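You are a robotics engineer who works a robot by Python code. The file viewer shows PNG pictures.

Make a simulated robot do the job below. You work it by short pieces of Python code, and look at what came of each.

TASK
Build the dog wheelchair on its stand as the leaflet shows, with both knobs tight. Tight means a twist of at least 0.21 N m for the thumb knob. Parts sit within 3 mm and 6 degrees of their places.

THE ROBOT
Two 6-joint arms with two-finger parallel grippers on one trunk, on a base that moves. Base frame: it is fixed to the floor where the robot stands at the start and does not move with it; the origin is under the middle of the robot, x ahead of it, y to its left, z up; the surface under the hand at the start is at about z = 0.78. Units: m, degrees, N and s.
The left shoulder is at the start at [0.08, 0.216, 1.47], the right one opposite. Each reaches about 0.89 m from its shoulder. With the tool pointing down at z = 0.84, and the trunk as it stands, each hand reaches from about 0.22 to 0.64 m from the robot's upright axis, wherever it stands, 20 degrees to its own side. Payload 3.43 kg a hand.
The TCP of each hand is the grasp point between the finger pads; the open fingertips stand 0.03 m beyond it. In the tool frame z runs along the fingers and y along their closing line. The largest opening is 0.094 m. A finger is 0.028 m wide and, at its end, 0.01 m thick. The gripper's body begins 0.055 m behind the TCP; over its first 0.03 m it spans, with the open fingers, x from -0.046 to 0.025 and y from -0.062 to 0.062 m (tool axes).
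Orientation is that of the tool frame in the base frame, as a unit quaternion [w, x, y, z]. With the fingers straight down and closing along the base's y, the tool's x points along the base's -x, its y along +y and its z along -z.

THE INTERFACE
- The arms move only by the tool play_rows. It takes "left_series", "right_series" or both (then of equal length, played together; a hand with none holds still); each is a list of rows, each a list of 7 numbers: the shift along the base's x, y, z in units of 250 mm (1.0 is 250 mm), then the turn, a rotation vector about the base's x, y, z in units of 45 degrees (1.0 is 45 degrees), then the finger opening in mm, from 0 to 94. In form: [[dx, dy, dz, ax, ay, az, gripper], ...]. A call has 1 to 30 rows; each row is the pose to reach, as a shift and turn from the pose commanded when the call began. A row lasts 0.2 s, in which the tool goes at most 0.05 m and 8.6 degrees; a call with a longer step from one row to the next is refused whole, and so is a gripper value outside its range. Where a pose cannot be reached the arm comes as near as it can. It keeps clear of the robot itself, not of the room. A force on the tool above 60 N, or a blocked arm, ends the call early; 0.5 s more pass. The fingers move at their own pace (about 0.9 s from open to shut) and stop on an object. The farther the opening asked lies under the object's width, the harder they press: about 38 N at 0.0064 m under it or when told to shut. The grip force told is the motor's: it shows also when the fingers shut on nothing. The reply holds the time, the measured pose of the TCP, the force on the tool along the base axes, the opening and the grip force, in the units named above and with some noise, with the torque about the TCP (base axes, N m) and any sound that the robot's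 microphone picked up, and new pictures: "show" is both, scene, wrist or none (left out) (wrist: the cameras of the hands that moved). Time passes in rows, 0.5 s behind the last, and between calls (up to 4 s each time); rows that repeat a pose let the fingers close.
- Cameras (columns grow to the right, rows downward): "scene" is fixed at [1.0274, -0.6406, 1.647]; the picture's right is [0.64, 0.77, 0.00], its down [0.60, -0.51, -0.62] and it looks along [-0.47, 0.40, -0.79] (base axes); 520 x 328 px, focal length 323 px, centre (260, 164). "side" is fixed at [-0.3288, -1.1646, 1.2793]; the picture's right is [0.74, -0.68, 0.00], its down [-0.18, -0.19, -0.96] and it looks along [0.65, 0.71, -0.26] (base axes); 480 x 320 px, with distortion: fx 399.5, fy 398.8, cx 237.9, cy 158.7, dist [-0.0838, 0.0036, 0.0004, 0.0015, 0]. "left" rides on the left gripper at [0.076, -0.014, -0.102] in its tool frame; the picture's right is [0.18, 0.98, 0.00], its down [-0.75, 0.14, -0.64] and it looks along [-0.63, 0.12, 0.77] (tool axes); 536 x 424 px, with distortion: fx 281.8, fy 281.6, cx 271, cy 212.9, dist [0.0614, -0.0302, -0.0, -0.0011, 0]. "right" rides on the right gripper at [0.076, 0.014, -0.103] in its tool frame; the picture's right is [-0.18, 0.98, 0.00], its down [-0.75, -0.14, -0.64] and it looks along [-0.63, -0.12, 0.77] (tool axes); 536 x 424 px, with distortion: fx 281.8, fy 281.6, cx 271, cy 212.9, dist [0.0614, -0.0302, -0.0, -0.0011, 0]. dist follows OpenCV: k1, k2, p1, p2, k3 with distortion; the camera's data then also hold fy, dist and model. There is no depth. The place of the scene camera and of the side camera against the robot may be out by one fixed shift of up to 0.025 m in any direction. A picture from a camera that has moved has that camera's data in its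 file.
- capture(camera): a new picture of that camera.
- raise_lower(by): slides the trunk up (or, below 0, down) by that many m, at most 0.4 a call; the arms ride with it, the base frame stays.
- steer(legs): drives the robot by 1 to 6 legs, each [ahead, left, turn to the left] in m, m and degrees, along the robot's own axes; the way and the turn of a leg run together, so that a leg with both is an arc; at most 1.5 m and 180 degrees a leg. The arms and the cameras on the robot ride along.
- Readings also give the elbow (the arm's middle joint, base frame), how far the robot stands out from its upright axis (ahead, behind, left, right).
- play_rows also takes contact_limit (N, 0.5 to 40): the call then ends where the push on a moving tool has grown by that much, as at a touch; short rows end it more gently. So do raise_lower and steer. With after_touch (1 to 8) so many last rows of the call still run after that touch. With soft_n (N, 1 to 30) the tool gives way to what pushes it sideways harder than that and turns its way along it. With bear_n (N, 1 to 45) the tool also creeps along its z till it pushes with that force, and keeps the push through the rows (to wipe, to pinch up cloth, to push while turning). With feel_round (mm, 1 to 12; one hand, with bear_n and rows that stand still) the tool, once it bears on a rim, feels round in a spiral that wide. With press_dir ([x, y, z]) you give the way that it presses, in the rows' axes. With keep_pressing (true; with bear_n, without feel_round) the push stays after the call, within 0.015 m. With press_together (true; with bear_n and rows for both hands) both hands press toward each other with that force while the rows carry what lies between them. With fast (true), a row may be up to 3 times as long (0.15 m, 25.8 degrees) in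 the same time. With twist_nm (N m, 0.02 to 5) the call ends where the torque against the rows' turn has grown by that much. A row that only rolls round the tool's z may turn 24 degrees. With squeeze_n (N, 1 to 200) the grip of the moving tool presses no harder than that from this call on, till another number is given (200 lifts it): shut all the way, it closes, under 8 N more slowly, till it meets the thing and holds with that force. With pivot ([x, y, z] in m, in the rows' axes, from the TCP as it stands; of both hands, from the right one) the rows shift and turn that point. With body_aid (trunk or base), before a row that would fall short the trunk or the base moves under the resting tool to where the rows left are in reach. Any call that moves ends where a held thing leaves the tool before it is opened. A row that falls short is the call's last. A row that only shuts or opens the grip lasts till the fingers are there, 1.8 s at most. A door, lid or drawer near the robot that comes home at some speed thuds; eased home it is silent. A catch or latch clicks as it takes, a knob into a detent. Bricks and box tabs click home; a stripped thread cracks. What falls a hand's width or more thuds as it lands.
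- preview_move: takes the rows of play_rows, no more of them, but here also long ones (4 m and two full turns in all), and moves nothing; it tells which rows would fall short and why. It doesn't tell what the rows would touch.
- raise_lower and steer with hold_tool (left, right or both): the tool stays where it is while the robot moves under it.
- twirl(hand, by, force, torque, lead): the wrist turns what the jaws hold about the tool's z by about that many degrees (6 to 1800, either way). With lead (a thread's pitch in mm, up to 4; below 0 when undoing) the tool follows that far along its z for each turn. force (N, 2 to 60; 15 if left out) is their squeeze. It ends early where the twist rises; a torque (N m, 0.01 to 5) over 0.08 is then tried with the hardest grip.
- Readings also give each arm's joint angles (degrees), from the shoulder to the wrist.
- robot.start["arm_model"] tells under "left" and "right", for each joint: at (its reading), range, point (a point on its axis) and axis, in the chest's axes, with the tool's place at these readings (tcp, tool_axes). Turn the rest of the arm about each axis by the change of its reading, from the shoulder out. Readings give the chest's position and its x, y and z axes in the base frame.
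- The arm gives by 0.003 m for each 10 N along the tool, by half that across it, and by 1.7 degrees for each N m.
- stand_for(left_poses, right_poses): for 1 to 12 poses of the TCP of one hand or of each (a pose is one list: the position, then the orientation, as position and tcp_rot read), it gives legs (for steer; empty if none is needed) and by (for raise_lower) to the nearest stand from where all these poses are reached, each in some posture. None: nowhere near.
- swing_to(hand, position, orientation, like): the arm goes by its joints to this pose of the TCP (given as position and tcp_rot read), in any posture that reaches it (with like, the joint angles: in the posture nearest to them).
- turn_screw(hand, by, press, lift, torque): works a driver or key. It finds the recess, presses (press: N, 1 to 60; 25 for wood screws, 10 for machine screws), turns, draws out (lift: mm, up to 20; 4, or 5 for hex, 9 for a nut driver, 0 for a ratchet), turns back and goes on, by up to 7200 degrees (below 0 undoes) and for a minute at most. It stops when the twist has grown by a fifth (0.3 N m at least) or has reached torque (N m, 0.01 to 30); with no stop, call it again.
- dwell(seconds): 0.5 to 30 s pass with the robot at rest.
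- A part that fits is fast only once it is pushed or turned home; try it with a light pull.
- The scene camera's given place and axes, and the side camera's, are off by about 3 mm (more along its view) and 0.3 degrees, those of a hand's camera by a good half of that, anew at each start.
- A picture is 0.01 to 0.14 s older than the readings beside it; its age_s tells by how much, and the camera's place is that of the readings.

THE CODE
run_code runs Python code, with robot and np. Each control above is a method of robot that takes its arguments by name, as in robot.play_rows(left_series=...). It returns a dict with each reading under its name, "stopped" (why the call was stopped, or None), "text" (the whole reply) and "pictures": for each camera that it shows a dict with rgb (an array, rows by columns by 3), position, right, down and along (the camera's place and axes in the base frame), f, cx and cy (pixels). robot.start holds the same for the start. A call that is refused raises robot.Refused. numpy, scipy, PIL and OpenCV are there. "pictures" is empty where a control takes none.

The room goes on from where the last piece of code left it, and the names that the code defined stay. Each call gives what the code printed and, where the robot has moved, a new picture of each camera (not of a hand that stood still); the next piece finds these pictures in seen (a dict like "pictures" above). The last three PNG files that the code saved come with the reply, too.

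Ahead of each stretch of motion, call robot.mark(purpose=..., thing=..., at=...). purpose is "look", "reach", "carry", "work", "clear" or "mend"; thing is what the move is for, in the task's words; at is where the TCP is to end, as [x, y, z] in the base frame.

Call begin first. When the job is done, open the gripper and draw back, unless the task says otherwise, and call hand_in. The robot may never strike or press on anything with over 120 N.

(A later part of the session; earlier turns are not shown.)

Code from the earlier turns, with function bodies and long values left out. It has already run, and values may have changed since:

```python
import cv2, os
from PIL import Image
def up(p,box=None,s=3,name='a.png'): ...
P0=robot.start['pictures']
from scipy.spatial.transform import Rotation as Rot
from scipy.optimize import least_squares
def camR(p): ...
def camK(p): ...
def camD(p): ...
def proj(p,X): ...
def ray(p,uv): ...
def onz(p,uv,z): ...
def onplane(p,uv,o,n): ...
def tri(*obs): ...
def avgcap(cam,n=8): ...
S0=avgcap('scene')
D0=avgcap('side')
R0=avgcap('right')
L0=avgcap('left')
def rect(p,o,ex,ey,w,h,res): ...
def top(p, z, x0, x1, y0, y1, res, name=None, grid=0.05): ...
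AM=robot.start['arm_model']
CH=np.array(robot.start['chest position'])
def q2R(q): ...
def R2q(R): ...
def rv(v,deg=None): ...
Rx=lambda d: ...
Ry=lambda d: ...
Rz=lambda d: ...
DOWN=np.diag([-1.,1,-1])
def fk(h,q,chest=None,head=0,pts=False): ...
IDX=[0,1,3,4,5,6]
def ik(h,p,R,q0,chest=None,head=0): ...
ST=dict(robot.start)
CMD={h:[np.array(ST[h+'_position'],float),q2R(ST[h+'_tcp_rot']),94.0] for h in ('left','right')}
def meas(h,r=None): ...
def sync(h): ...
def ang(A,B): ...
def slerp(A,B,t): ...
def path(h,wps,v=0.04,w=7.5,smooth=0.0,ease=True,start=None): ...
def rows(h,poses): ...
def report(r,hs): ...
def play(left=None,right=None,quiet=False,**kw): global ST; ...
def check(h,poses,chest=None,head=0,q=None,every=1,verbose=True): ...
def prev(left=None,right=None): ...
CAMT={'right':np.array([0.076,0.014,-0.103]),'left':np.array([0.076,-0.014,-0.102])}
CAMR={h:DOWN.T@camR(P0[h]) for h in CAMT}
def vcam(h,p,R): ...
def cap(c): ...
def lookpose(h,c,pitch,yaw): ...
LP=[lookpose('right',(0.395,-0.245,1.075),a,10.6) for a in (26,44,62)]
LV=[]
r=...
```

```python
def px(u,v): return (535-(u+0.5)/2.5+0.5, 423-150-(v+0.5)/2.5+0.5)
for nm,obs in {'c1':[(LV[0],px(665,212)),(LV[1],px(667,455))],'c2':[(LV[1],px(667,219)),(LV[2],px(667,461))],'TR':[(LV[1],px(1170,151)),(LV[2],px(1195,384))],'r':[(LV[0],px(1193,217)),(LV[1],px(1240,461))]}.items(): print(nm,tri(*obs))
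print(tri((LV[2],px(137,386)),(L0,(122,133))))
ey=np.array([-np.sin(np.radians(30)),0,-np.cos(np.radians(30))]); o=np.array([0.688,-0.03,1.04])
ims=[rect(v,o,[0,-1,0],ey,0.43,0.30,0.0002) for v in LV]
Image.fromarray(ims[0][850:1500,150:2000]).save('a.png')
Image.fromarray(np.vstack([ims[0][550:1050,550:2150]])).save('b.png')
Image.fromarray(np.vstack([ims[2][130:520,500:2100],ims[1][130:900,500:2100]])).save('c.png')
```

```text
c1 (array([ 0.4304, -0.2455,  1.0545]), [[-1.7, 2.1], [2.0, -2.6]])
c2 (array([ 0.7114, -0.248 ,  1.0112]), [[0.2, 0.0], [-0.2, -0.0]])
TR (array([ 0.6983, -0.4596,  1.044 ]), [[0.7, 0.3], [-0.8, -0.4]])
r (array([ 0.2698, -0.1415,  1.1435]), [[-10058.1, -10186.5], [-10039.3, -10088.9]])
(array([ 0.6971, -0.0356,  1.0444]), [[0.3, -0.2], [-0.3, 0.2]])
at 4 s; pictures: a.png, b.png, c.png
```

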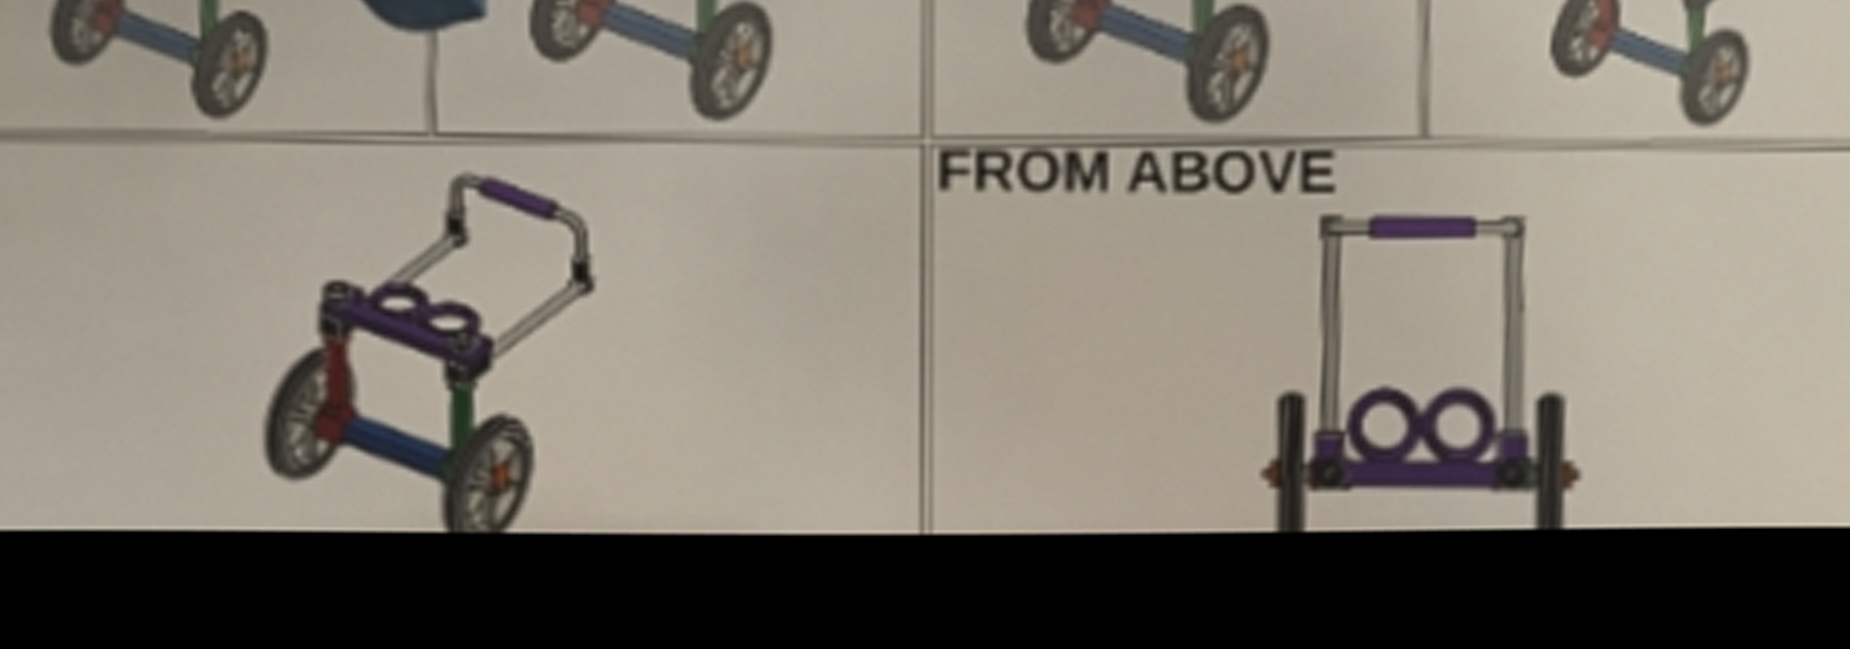

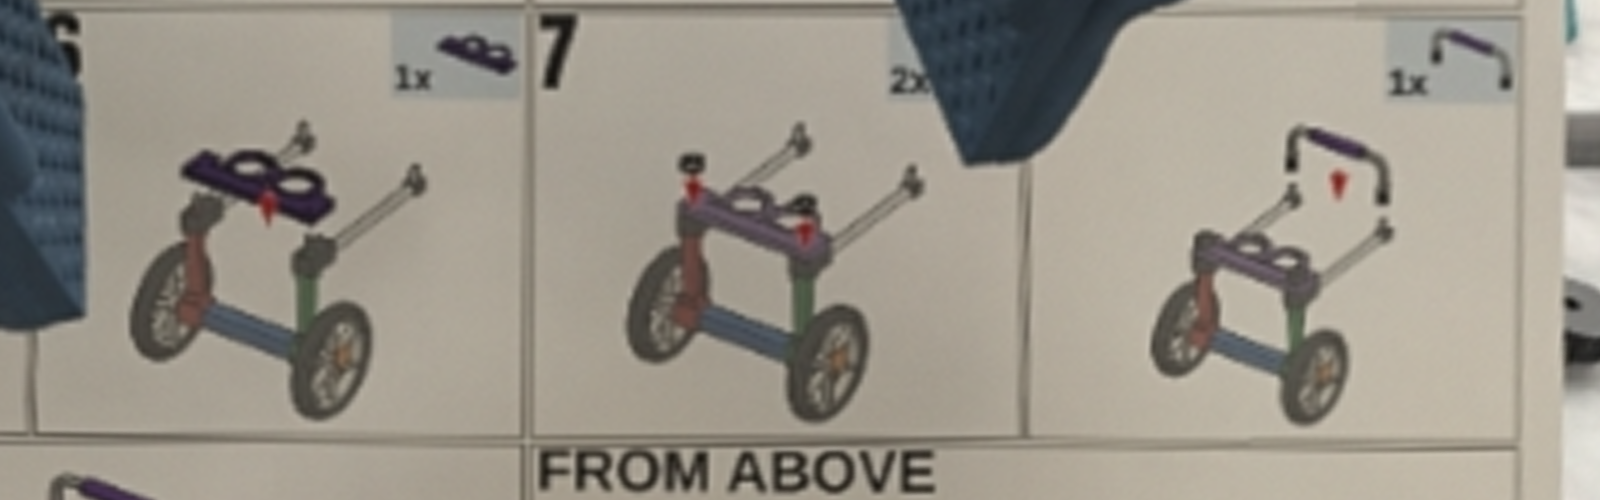

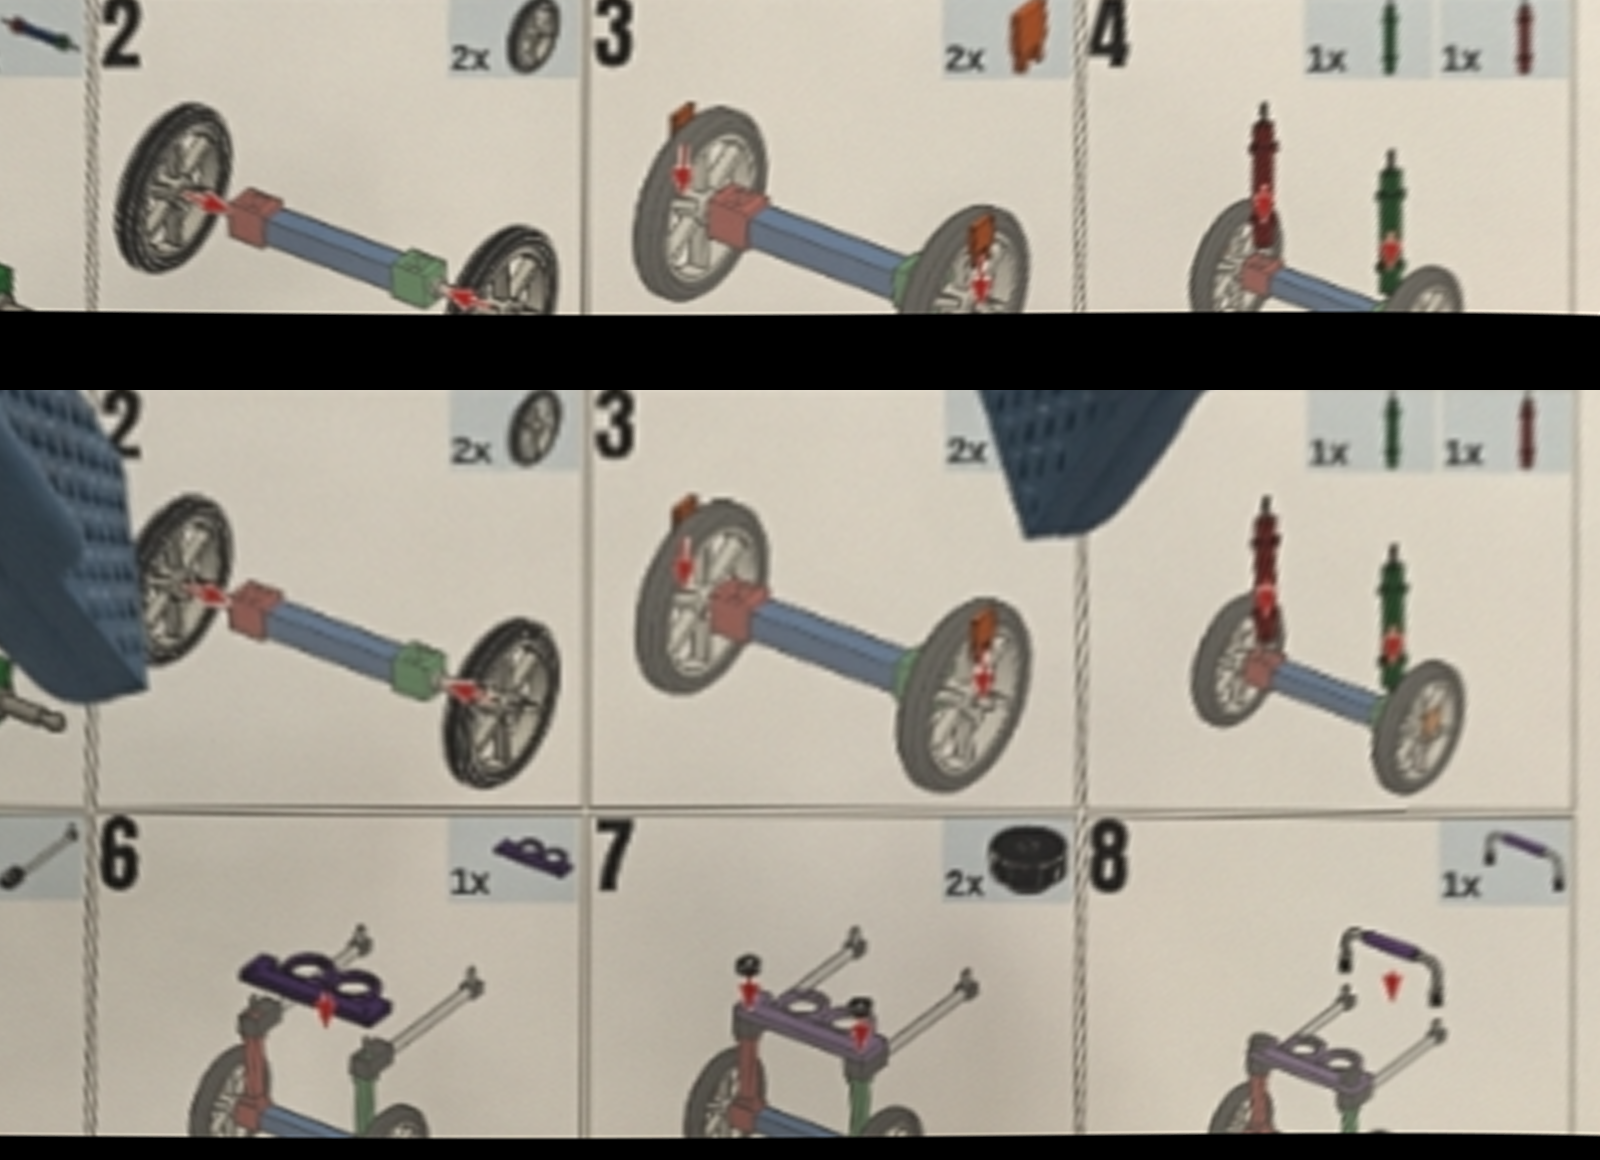

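```python
def zoom(p,box,s=8,name=None,pts=None,lines=None,step=10,gamma=1.0,grid=False):
    im=p['rgb'][box[1]:box[3],box[0]:box[2]]
    if gamma!=1: im=(255*(im/255.)**gamma).astype(np.uint8)
    im=cv2.resize(im,None,fx=s,fy=s,interpolation=cv2.INTER_CUBIC).copy()
    f=lambda uv:(int(round((uv[0]-box[0]+.5)*s-.5)),int(round((uv[1]-box[1]+.5)*s-.5)))
    for u in range(-(-box[0]//step)*step,box[2],step):
        x=f((u,0))[0]; cv2.line(im,(x,0),(x,8),(255,0,0),1); cv2.putText(im,str(u),(x-12,20),0,0.4,(255,0,0),1)
        if grid:
            for v in range(-(-box[1]//step)*step,box[3],step): cv2.circle(im,f((u,v)),1,(0,255,255),-1)
    for v in range(-(-box[1]//step)*step,box[3],step):
        y=f((0,v))[1]; cv2.line(im,(0,y),(8,y),(255,0,0),1); cv2.putText(im,str(v),(10,y+4),0,0.4,(255,0,0),1)
    if pts is not None:
        for uv in proj(p,pts):
            if uv[0]>-1e3: cv2.drawMarker(im,f(uv),(255,0,255),cv2.MARKER_CROSS,9,1)
    if lines is not None:
        for Ln in lines:
            uv=proj(p,Ln)
            for a,b in zip(uv,uv[1:]):
                if a[0]>-1e3 and b[0]>-1e3: cv2.line(im,f(a),f(b),(255,255,0),1,cv2.LINE_AA)
    if name: Image.fromarray(im).save(name)
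    return im
def unz(box,s,*xy):
    return [((x+.5)/s-.5+box[0],(y+.5)/s-.5+box[1]) for x,y in xy]
S1=seen['scene'];D1=seen['side']
zoom(R0,(50,0,250,180),7,'a.png');zoom(R0,(260,0,480,150),7,'b.png');zoom(S1,(160,115,285,210),12,'c.png')
```

```text
at 4 s; pictures: a.png, b.png, c.png
```

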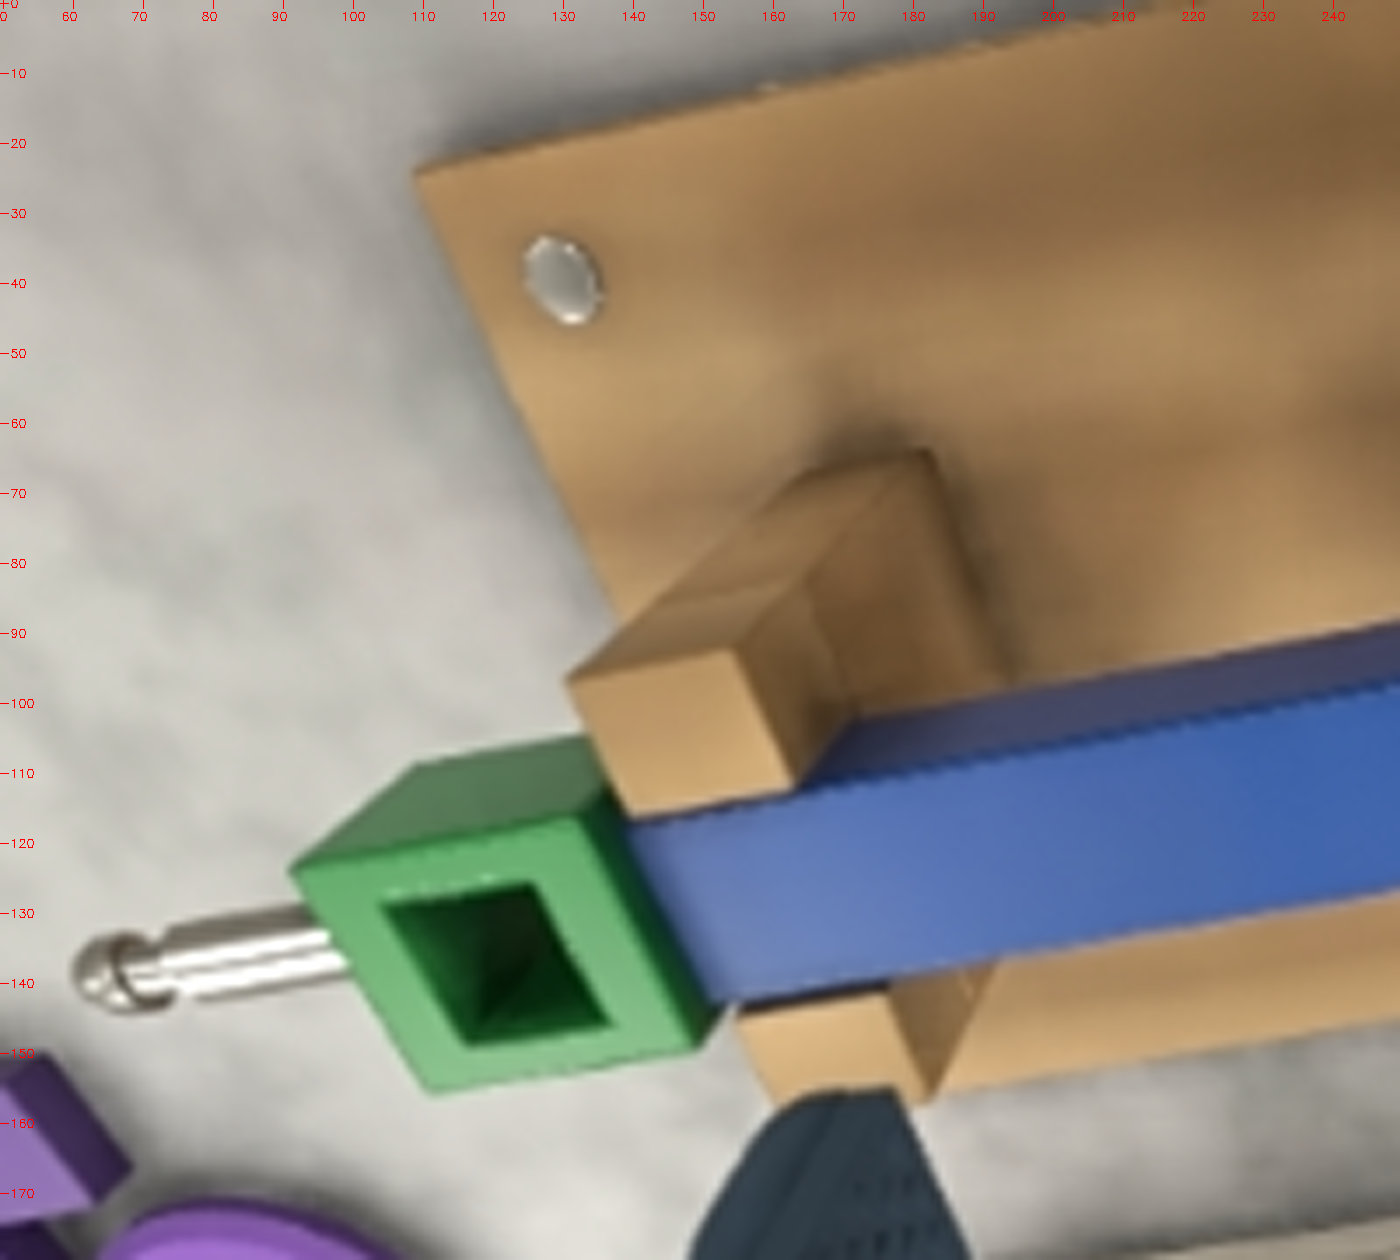

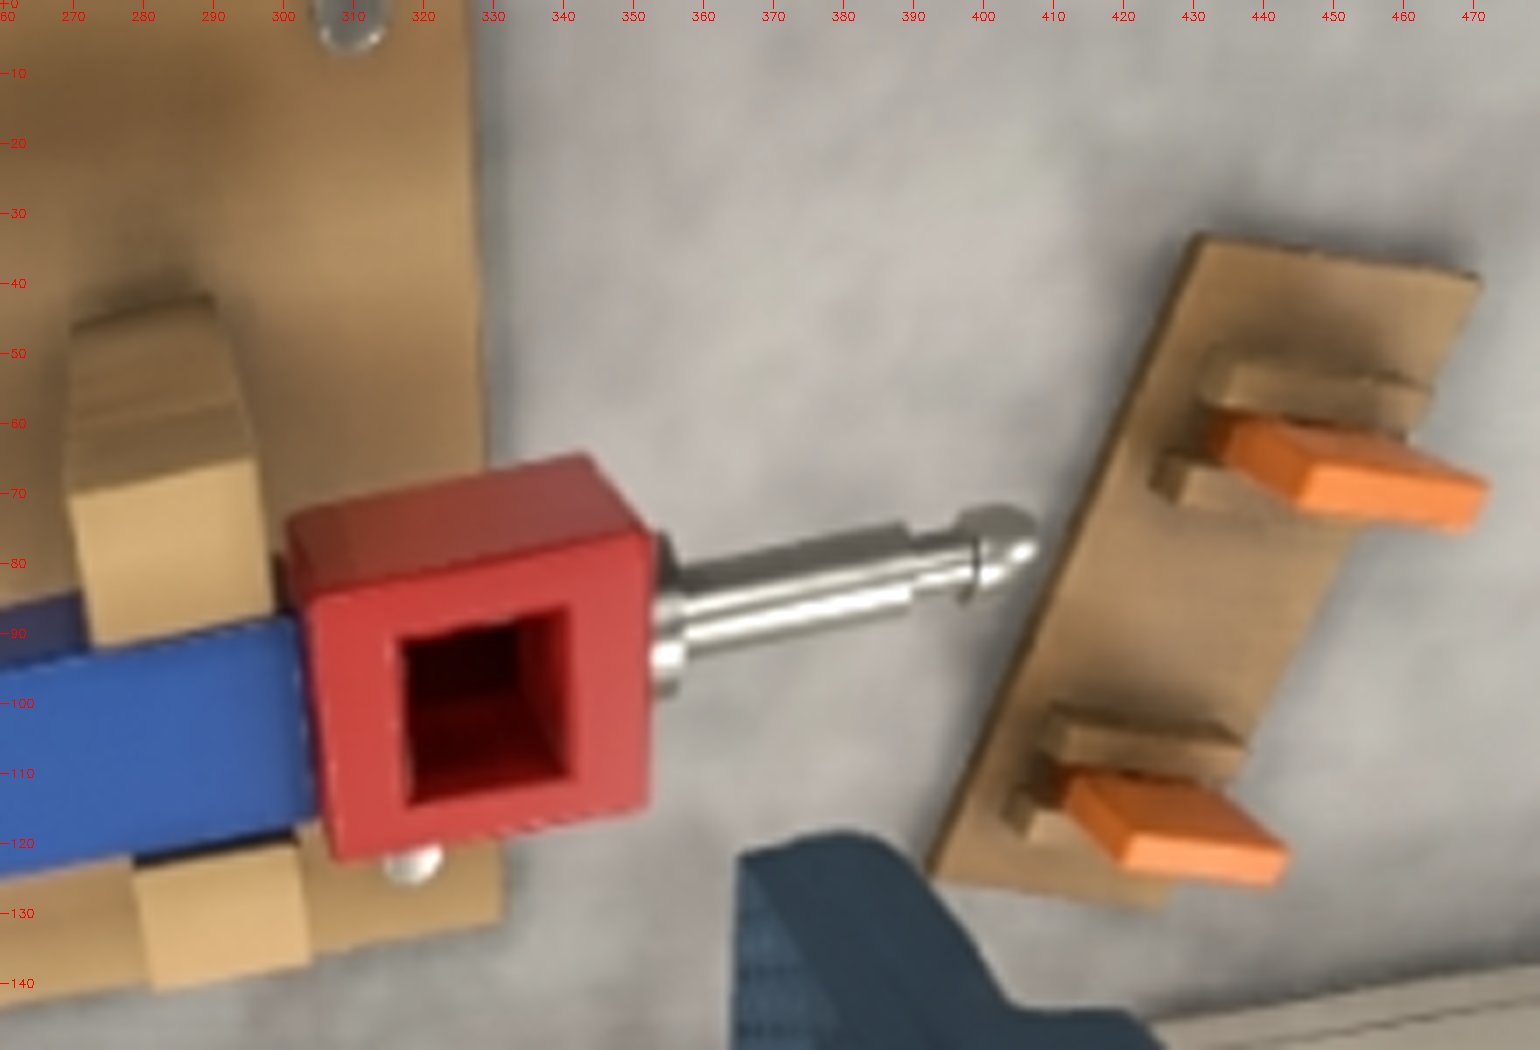

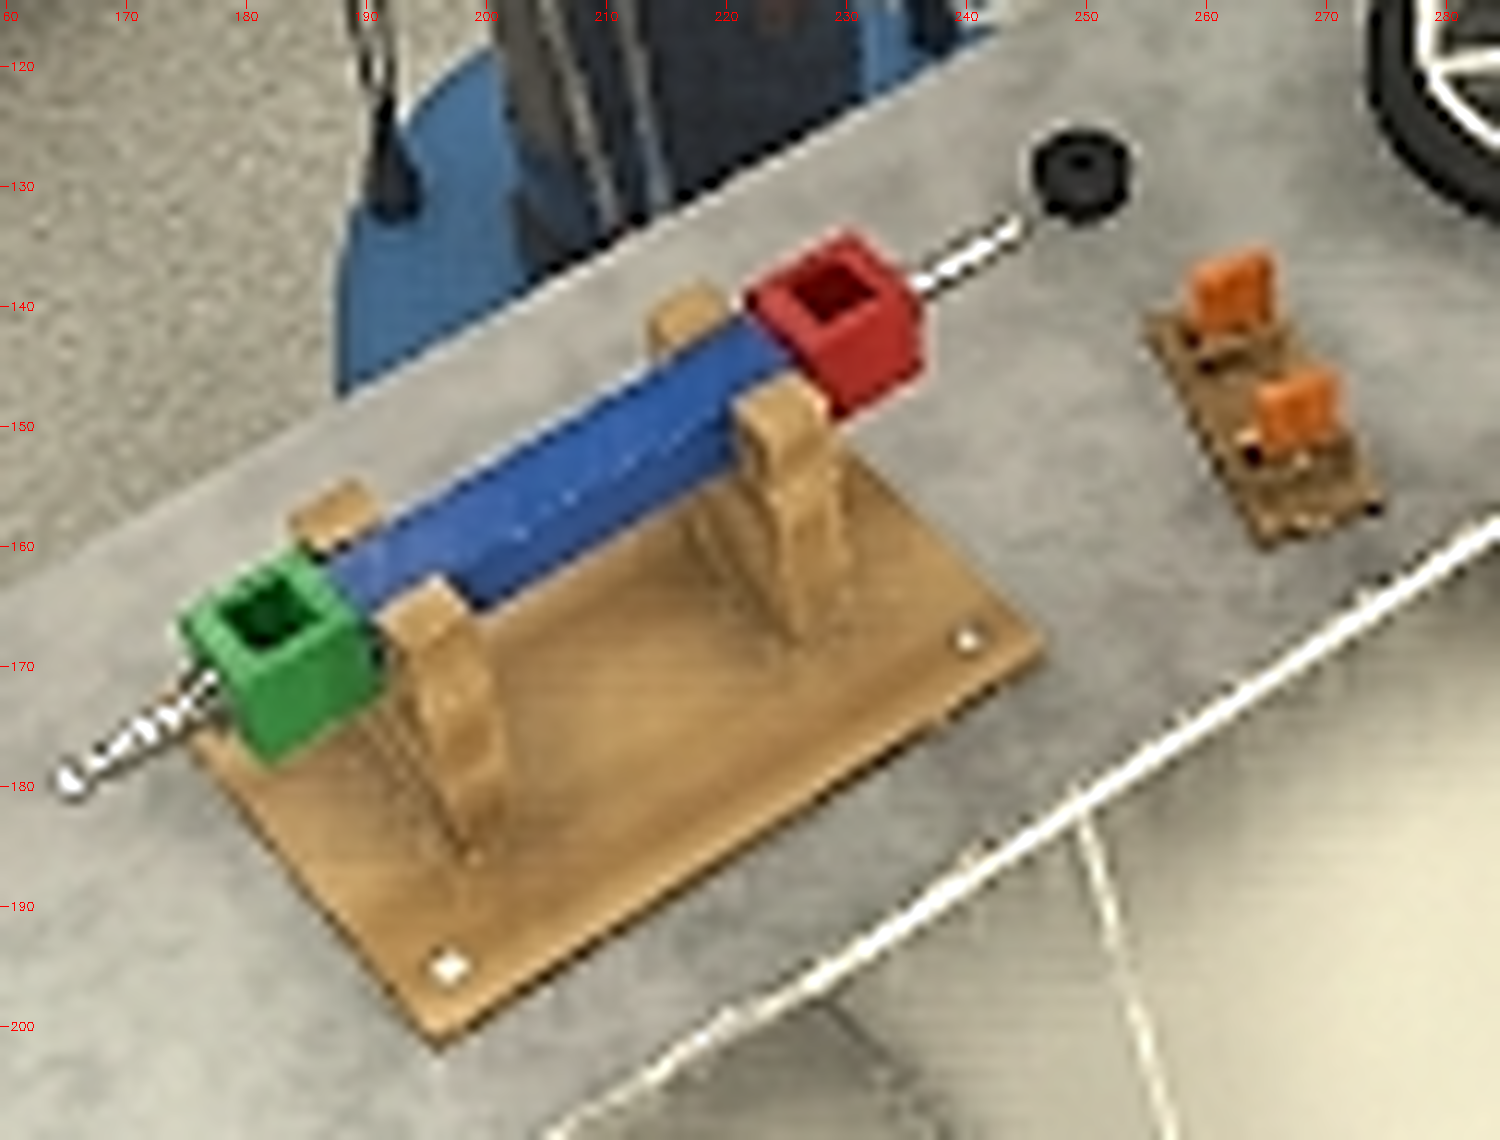

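```python
zoom(D1,(170,165,300,245),12,'a.png');zoom(L0,(200,0,400,140),7,'b.png');zoom(S1,(265,70,405,190),10,'c.png')
```

```text
at 4 s; pictures: a.png, b.png, c.png
```

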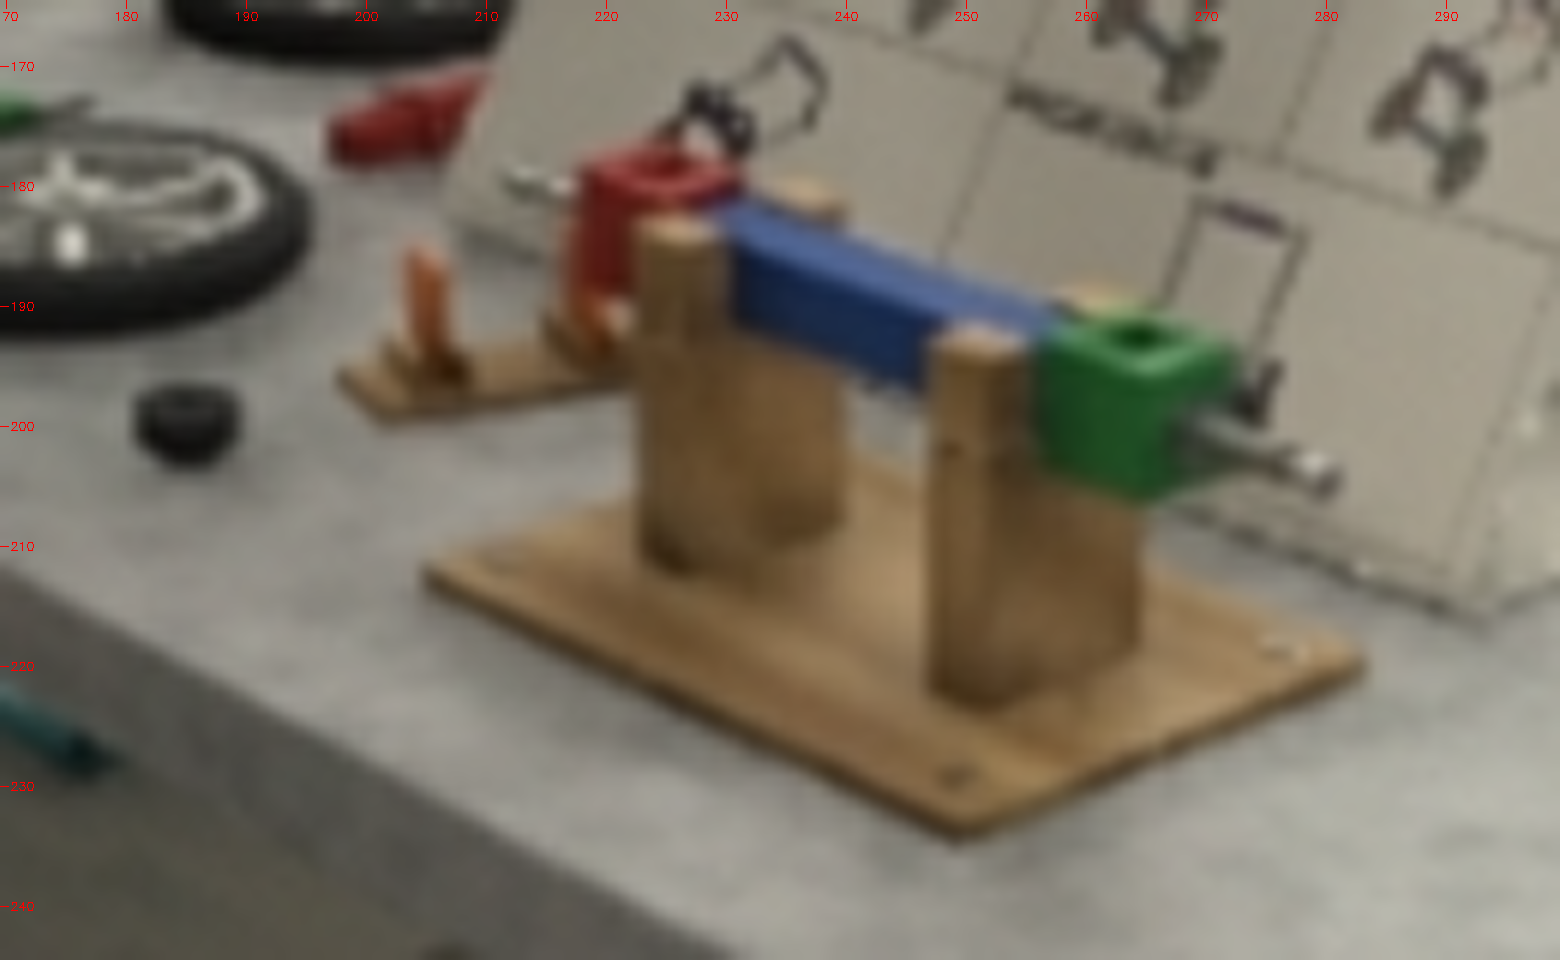

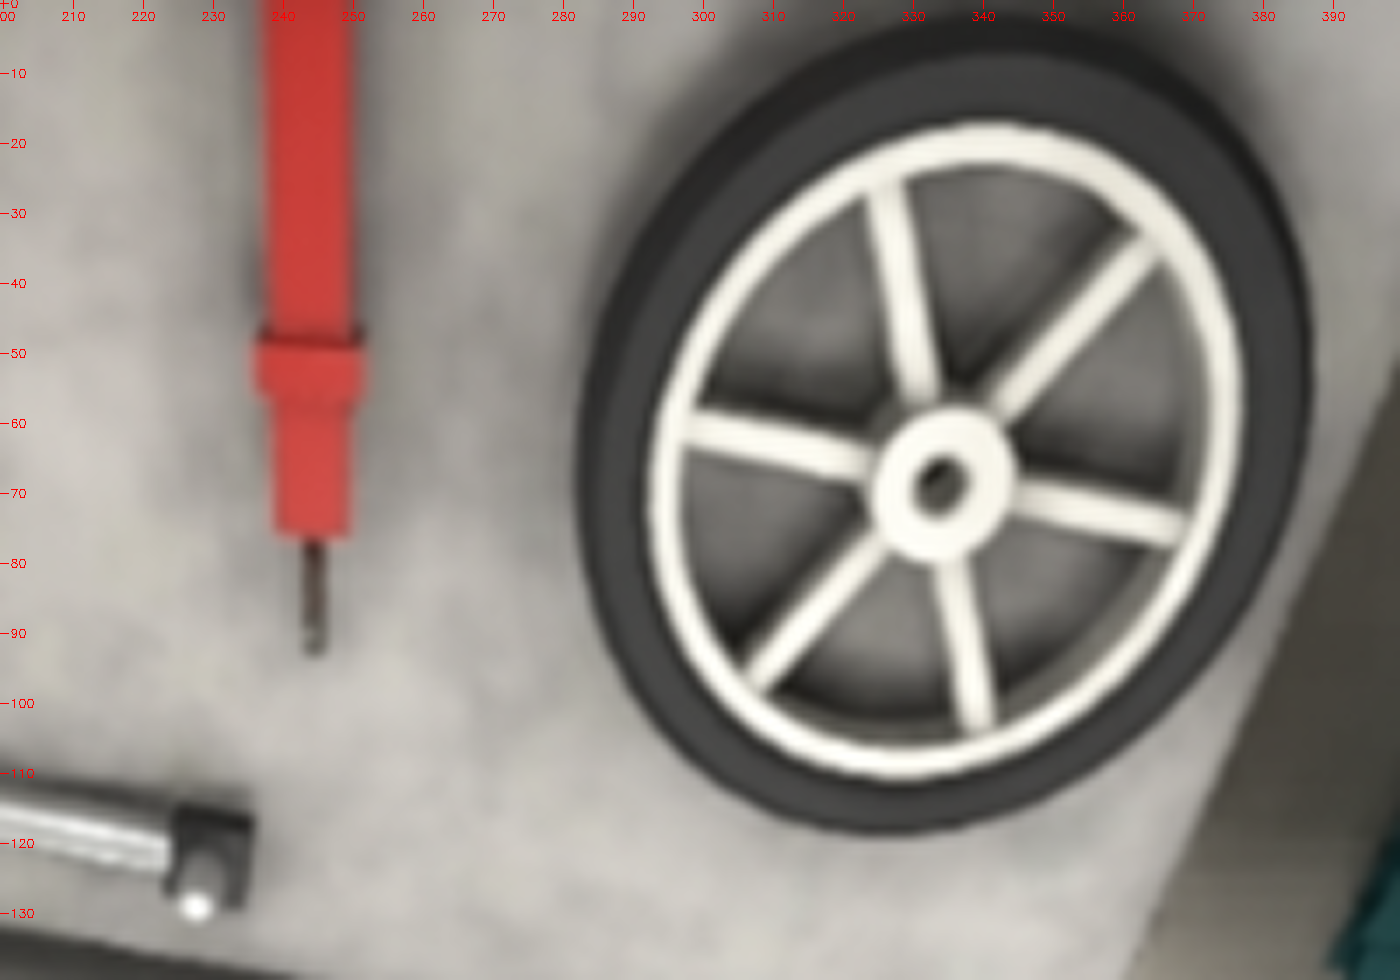

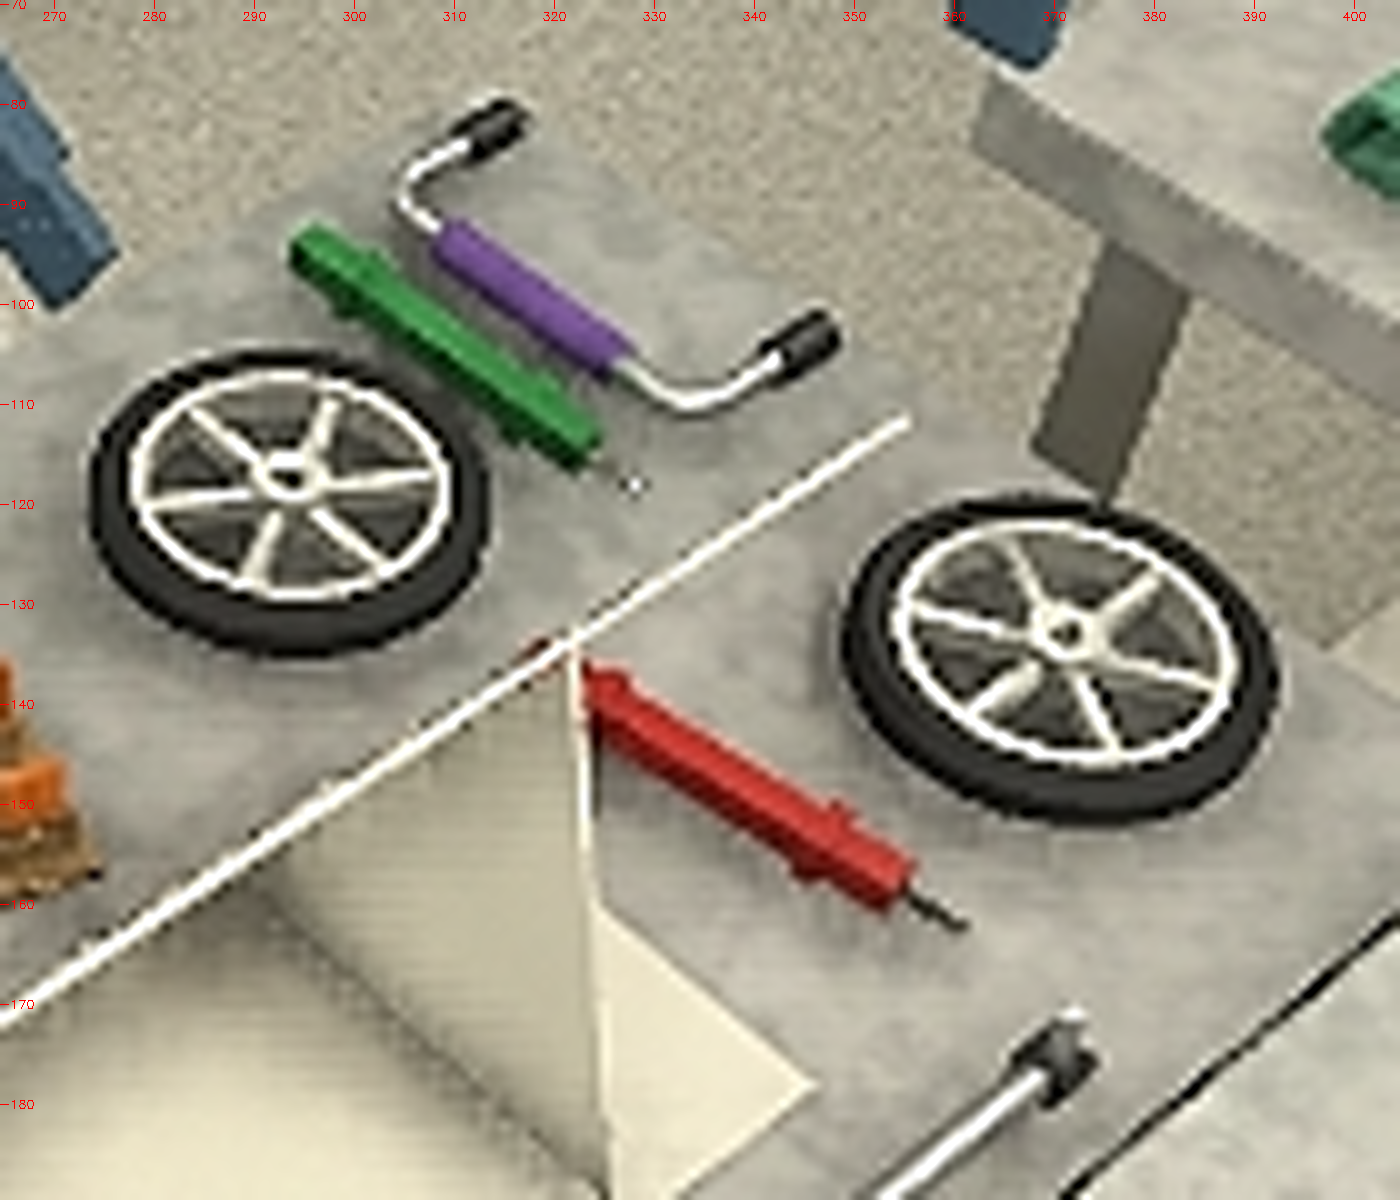

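```python
OBS={}
def ob(cam,pic,box,s,**kw):
    for k,xy in kw.items(): OBS.setdefault(k,[]).append((cam,pic,unz(box,s,xy)[0]))
def quadc(a,b,c,d):
    a,b,c,d=[np.r_[x,1.] for x in (a,b,c,d)]; x=np.cross(np.cross(a,c),np.cross(b,d)); return tuple(x[:2]/x[2])
ob('right',R0,(50,0),7,bRN=(413,172),sRN=(563,279),gON=(290,872),gIN=(578,815),gOF=(432,1094),gH=quadc((380,904),(533,883),(613,1026),(467,1049)),tR=(72,975))
ob('right',R0,(260,0),7,sLN=(350,15),sLF=(413,858),bLF=(503,920),rIN=(311,598),rON=(651,529),rOF=(648,806),rH=quadc((398,640),(571,604),(574,775),(409,807)),tL=(1042,535),h1=(1203,235),h2=(1481,277),h3=(932,877),h4=(1163,908),c1=quadc((1314,466),(1490,483),(1468,531),(1293,510)),c2=quadc((1135,835),(1290,846),(1275,885),(1119,869)))
ob('scene',S1,(160,115),12,sRF=(449,966),sLF=(967,637),bRF=(438,1040),bLF=(1045,635),gON=(178,624),gIN=(292,550),gOF=(245,682),gH=(267,615),rH=(832,288),rIN=(745,293),rON=(851,231),rOF=(918,281),tR=(55,790),tL=(1030,220),h1=(1145,320),h3=(1265,545),h4=(1385,503),c1=(1232,263),c2=(1297,378),k1=(1081,165))
ob('side',D1,(170,165),12,sRN=(957,773),sLN=(505,560),sRF=(1283,648),bRN=(958,828),bRF=(1366,655),gH=(1137,335),rH=(660,163),tR=(1338,483),tL=(503,178),h2=(335,372),h1=(380,410),c1=(425,250),k1=(187,400))
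ob('left',L0,(200,0),7,hub2=(942,486),stud=(315,655),pin=(196,905))
ob('scene',S1,(265,70),10,hub2=(1067,633),stud=(966,928),pin=(1073,1016),TL=(910,420),lb=(817,1084))
ob('left',L0,(0,0),2,lb=(386,171),TL=(244,267))
ob('right',LV[2],(0,0),1,TL=px(137,386),TR=px(1195,384))
ob('side',D0,(110,90),5,TR=(1082,175))
CAMS=['scene','side','left','right']
CAL={c:np.zeros(6) for c in CAMS}; SH=np.zeros(3)
def fix(cam,p,cal=None,sh=None):
    d=CAL[cam] if cal is None else cal; sh=SH if sh is None else sh
    R=camR(p); o=dict(p); o['position']=p['position']+R@d[:3]+(sh if cam in('scene','side') else 0)
    M=R@rv(d[3:]); o['right'],o['down'],o['along']=M.T; return o
def bundle(extra=None,verbose=True):
    global SH,PT
    names=[k for k,v in OBS.items() if len(v)>1]
    X0=[tri(*[(fix(c,p),uv) for c,p,uv in OBS[k]])[0] for k in names]
    def f(x):
        cal={c:x[6*i:6*i+6] for i,c in enumerate(CAMS)}; sh=x[24:27]; X=x[27:].reshape(-1,3); r=[]; cache={}
        for k,Xk in zip(names,X):
            for c,p,uv in OBS[k]:
                if id(p) not in cache: cache[id(p)]=fix(c,p,cal[c],sh)
                r+=list((proj(cache[id(p)],Xk)[0]-uv)/(0.45 if c in('scene','side') else 0.6))
        for c in CAMS:
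            k=1 if c in('scene','side') else 0.55
            r+=list(cal[c][:3]/(np.array([.002,.002,.004])*k))+list(cal[c][3:]/np.radians(0.22*k))
        r+=list(sh/0.012)
        if extra: r+=list(extra(dict(zip(names,X))))
        return np.array(r)
    s=least_squares(f,np.r_[np.concatenate([CAL[c] for c in CAMS]),SH,np.ravel(X0)],x_scale=1e-3,loss='soft_l1',f_scale=2)
    for i,c in enumerate(CAMS): CAL[c]=s.x[6*i:6*i+6]
    SH=s.x[24:27]; PT=dict(zip(names,s.x[27:].reshape(-1,3)))
    print('shift',SH*1000,{c:(np.round(CAL[c][:3]*1000,1).tolist(),np.round(np.degrees(CAL[c][3:]),2).tolist()) for c in CAMS})
    if verbose:
        for k in names: print(k,PT[k],[(c,np.round(proj(fix(c,p),PT[k])[0]-uv,1).tolist()) for c,p,uv in OBS[k]])
def ex(P):
    r=[]
    for grp in (['gON','gIN','gOF','gH','rH','rIN','rON','rOF'],['sRN','sLN','sRF','sLF'],['bRN','bRF','bLF'],['tL','tR'],['h1','h2','h3','h4'],['c1','c2'],['TL','TR']):
        z=np.array([P[k][2] for k in grp]); r+=list((z-z.mean())/0.0004)
    return r
bundle(ex)
```

```text
shift [-2.1232 -2.9031 -9.5512] {'scene': ([0.1, -0.2, -0.9], [-0.11, 0.01, -0.09]), 'side': ([0.1, 0.6, -0.1], [-0.15, 0.01, -0.08]), 'left': ([0.3, -0.5, 0.1], [0.03, 0.01, 0.02]), 'right': ([-0.2, -0.1, -2.1], [0.05, -0.03, 0.0])}
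bRN [ 0.3619 -0.4605  0.7853] [('right', [-0.1, -0.0]), ('side', [-0.0, -0.3])]
sRN [ 0.3762 -0.446   0.7878] [('right', [0.1, -0.1]), ('side', [0.2, 0.2])]
gON [ 0.4175 -0.4642  0.8813] [('right', [-0.1, 0.2]), ('scene', [0.0, -0.5])]
gIN [ 0.4169 -0.4292  0.8814] [('right', [-0.3, 0.1]), ('scene', [0.6, -0.4])]
gOF [ 0.4457 -0.4633  0.8816] [('right', [0.2, -0.1]), ('scene', [-0.3, 0.3])]
gH [ 0.4318 -0.4468  0.8816] [('right', [-0.1, -0.0]), ('scene', [0.2, 0.1]), ('side', [-0.0, 0.2])]
tR [ 0.4301 -0.5109  0.8639] [('right', [0.1, 0.1]), ('scene', [-0.2, -0.0]), ('side', [-0.1, 0.3])]
sLN [ 0.3785 -0.2763  0.7877] [('right', [-0.1, 0.1]), ('side', [-0.2, -0.1])]
sLF [ 0.4881 -0.2768  0.7877] [('right', [-0.3, -0.1]), ('scene', [0.6, -0.1])]
bLF [ 0.5023 -0.2622  0.7855] [('right', [0.0, -0.4]), ('scene', [0.3, 0.8])]
rIN [ 0.4182 -0.2936  0.8814] [('right', [-0.0, 0.1]), ('scene', [-0.0, -0.2])]
rON [ 0.4183 -0.2587  0.8814] [('right', [-0.0, 0.0]), ('scene', [0.0, -0.2])]
rOF [ 0.447  -0.2588  0.8816] [('right', [0.1, -0.1]), ('scene', [-0.1, 0.7])]
rH [ 0.4329 -0.2759  0.8816] [('right', [0.0, -0.0]), ('scene', [0.0, 0.1]), ('side', [-0.0, 0.2])]
tL [ 0.4326 -0.2125  0.8638] [('right', [0.2, 0.0]), ('scene', [-0.6, 0.2]), ('side', [0.2, -0.3])]
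h1 [ 0.4248 -0.1646  0.7829] [('right', [0.1, 0.0]), ('scene', [-0.1, 0.1]), ('side', [0.0, 0.4])]
h2 [ 0.4372 -0.1267  0.7828] [('right', [-0.1, 0.0]), ('side', [-0.1, -0.2])]
h3 [ 0.5105 -0.1919  0.7827] [('right', [0.1, 0.2]), ('scene', [-0.3, -0.3])]
h4 [ 0.5229 -0.1545  0.7828] [('right', [-0.2, -0.2]), ('scene', [0.4, -0.1])]
c1 [ 0.4506 -0.1537  0.8218] [('right', [0.1, 0.1]), ('scene', [-0.2, 0.0]), ('side', [0.1, 0.3])]
c2 [ 0.4958 -0.1686  0.8218] [('right', [0.2, 0.1]), ('scene', [-0.4, 0.2])]
sRF [ 0.4859 -0.4471  0.7877] [('scene', [-0.1, -0.0]), ('side', [-0.0, -0.2])]
bRF [ 0.5014 -0.4608  0.7853] [('scene', [-0.1, -0.1]), ('side', [0.0, -0.1])]
k1 [ 0.3727 -0.1463  0.7956] [('scene', [0.0, -0.0]), ('side', [0.0, 0.0])]
hub2 [0.6714 0.1661 0.803 ] [('left', [0.0, 0.1]), ('scene', [-0.1, 0.0])]
stud [0.7307 0.0438 0.7914] [('left', [-0.0, -0.1]), ('scene', [0.1, 0.0])]
pin [0.783  0.0243 0.813 ] [('left', [-0.0, -0.1]), ('scene', [0.1, -0.0])]
TL [ 0.6967 -0.0354  1.0436] [('scene', [0.0, -0.3]), ('left', [0.1, -0.1]), ('right', [-0.2, -0.0])]
lb [ 0.7377 -0.0365  0.7814] [('scene', [0.0, 0.0]), ('left', [-0.0, -0.0])]
TR [ 0.693  -0.457   1.0437] [('right', [0.0, -0.2]), ('side', [0.0, -0.1])]
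at 4 s; pictures: none, as the robot has not moved
```

```python
R0f=fix('right',R0);L0f=fix('left',L0);S1f=fix('scene',S1);D1f=fix('side',D1)
print(onz(R0f,unz((50,0),7,(380,904),(533,883),(613,1026),(467,1049)),0.8816))
print(onz(R0f,unz((260,0),7,(398,640),(571,604),(574,775),(409,807)),0.8816))
a=top(R0f,0.864,0.405,0.46,-0.30,-0.20,0.000125,grid=0.01); b=top(R0f,0.864,0.405,0.46,-0.525,-0.425,0.000125,grid=0.01)
n=min(a.shape[0],b.shape[0])
Image.fromarray(np.hstack([a[:n],b[:n]])).save('a.png')
top(L0f,0.797,0.58,0.83,-0.04,0.26,0.0002,'b.png',grid=0.02)
# finger inner faces in the tool frame
pr,Rr=meas('right',robot.start)
def fing(p,pr,Rr,y):
    im=rect(p,pr+Rr@np.array([-0.04,y,-0.06]),Rr[:,0],Rr[:,2],0.08,0.11,0.000125).copy()
    for x in np.arange(-0.04,0.041,0.01):
        u=int((x+0.04)/0.000125); cv2.line(im,(u,0),(u,im.shape[0]),(0,255,255),1); cv2.putText(im,'%d'%round(x*1000),(u+2,12),0,0.45,(255,0,0),1)
    for z in np.arange(-0.06,0.051,0.01):
        v=int((z+0.06)/0.000125); cv2.line(im,(0,v),(im.shape[1],v),(0,255,255),1); cv2.putText(im,'%d'%round(z*1000),(2,v-2),0,0.45,(255,0,0),1)
    return im
Image.fromarray(np.hstack([fing(R0f,pr,Rr,-0.047),fing(R0f,pr,Rr,0.047)])).save('c.png')
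```

```text
[[ 0.4225 -0.4561  0.8816]
 [ 0.4232 -0.4377  0.8816]
 [ 0.4412 -0.4376  0.8816]
 [ 0.441  -0.4562  0.8816]]
[[ 0.424  -0.285   0.8816]
 [ 0.4239 -0.2669  0.8816]
 [ 0.442  -0.2669  0.8816]
 [ 0.442  -0.2852  0.8816]]
at 4 s; pictures: a.png, b.png, c.png
```

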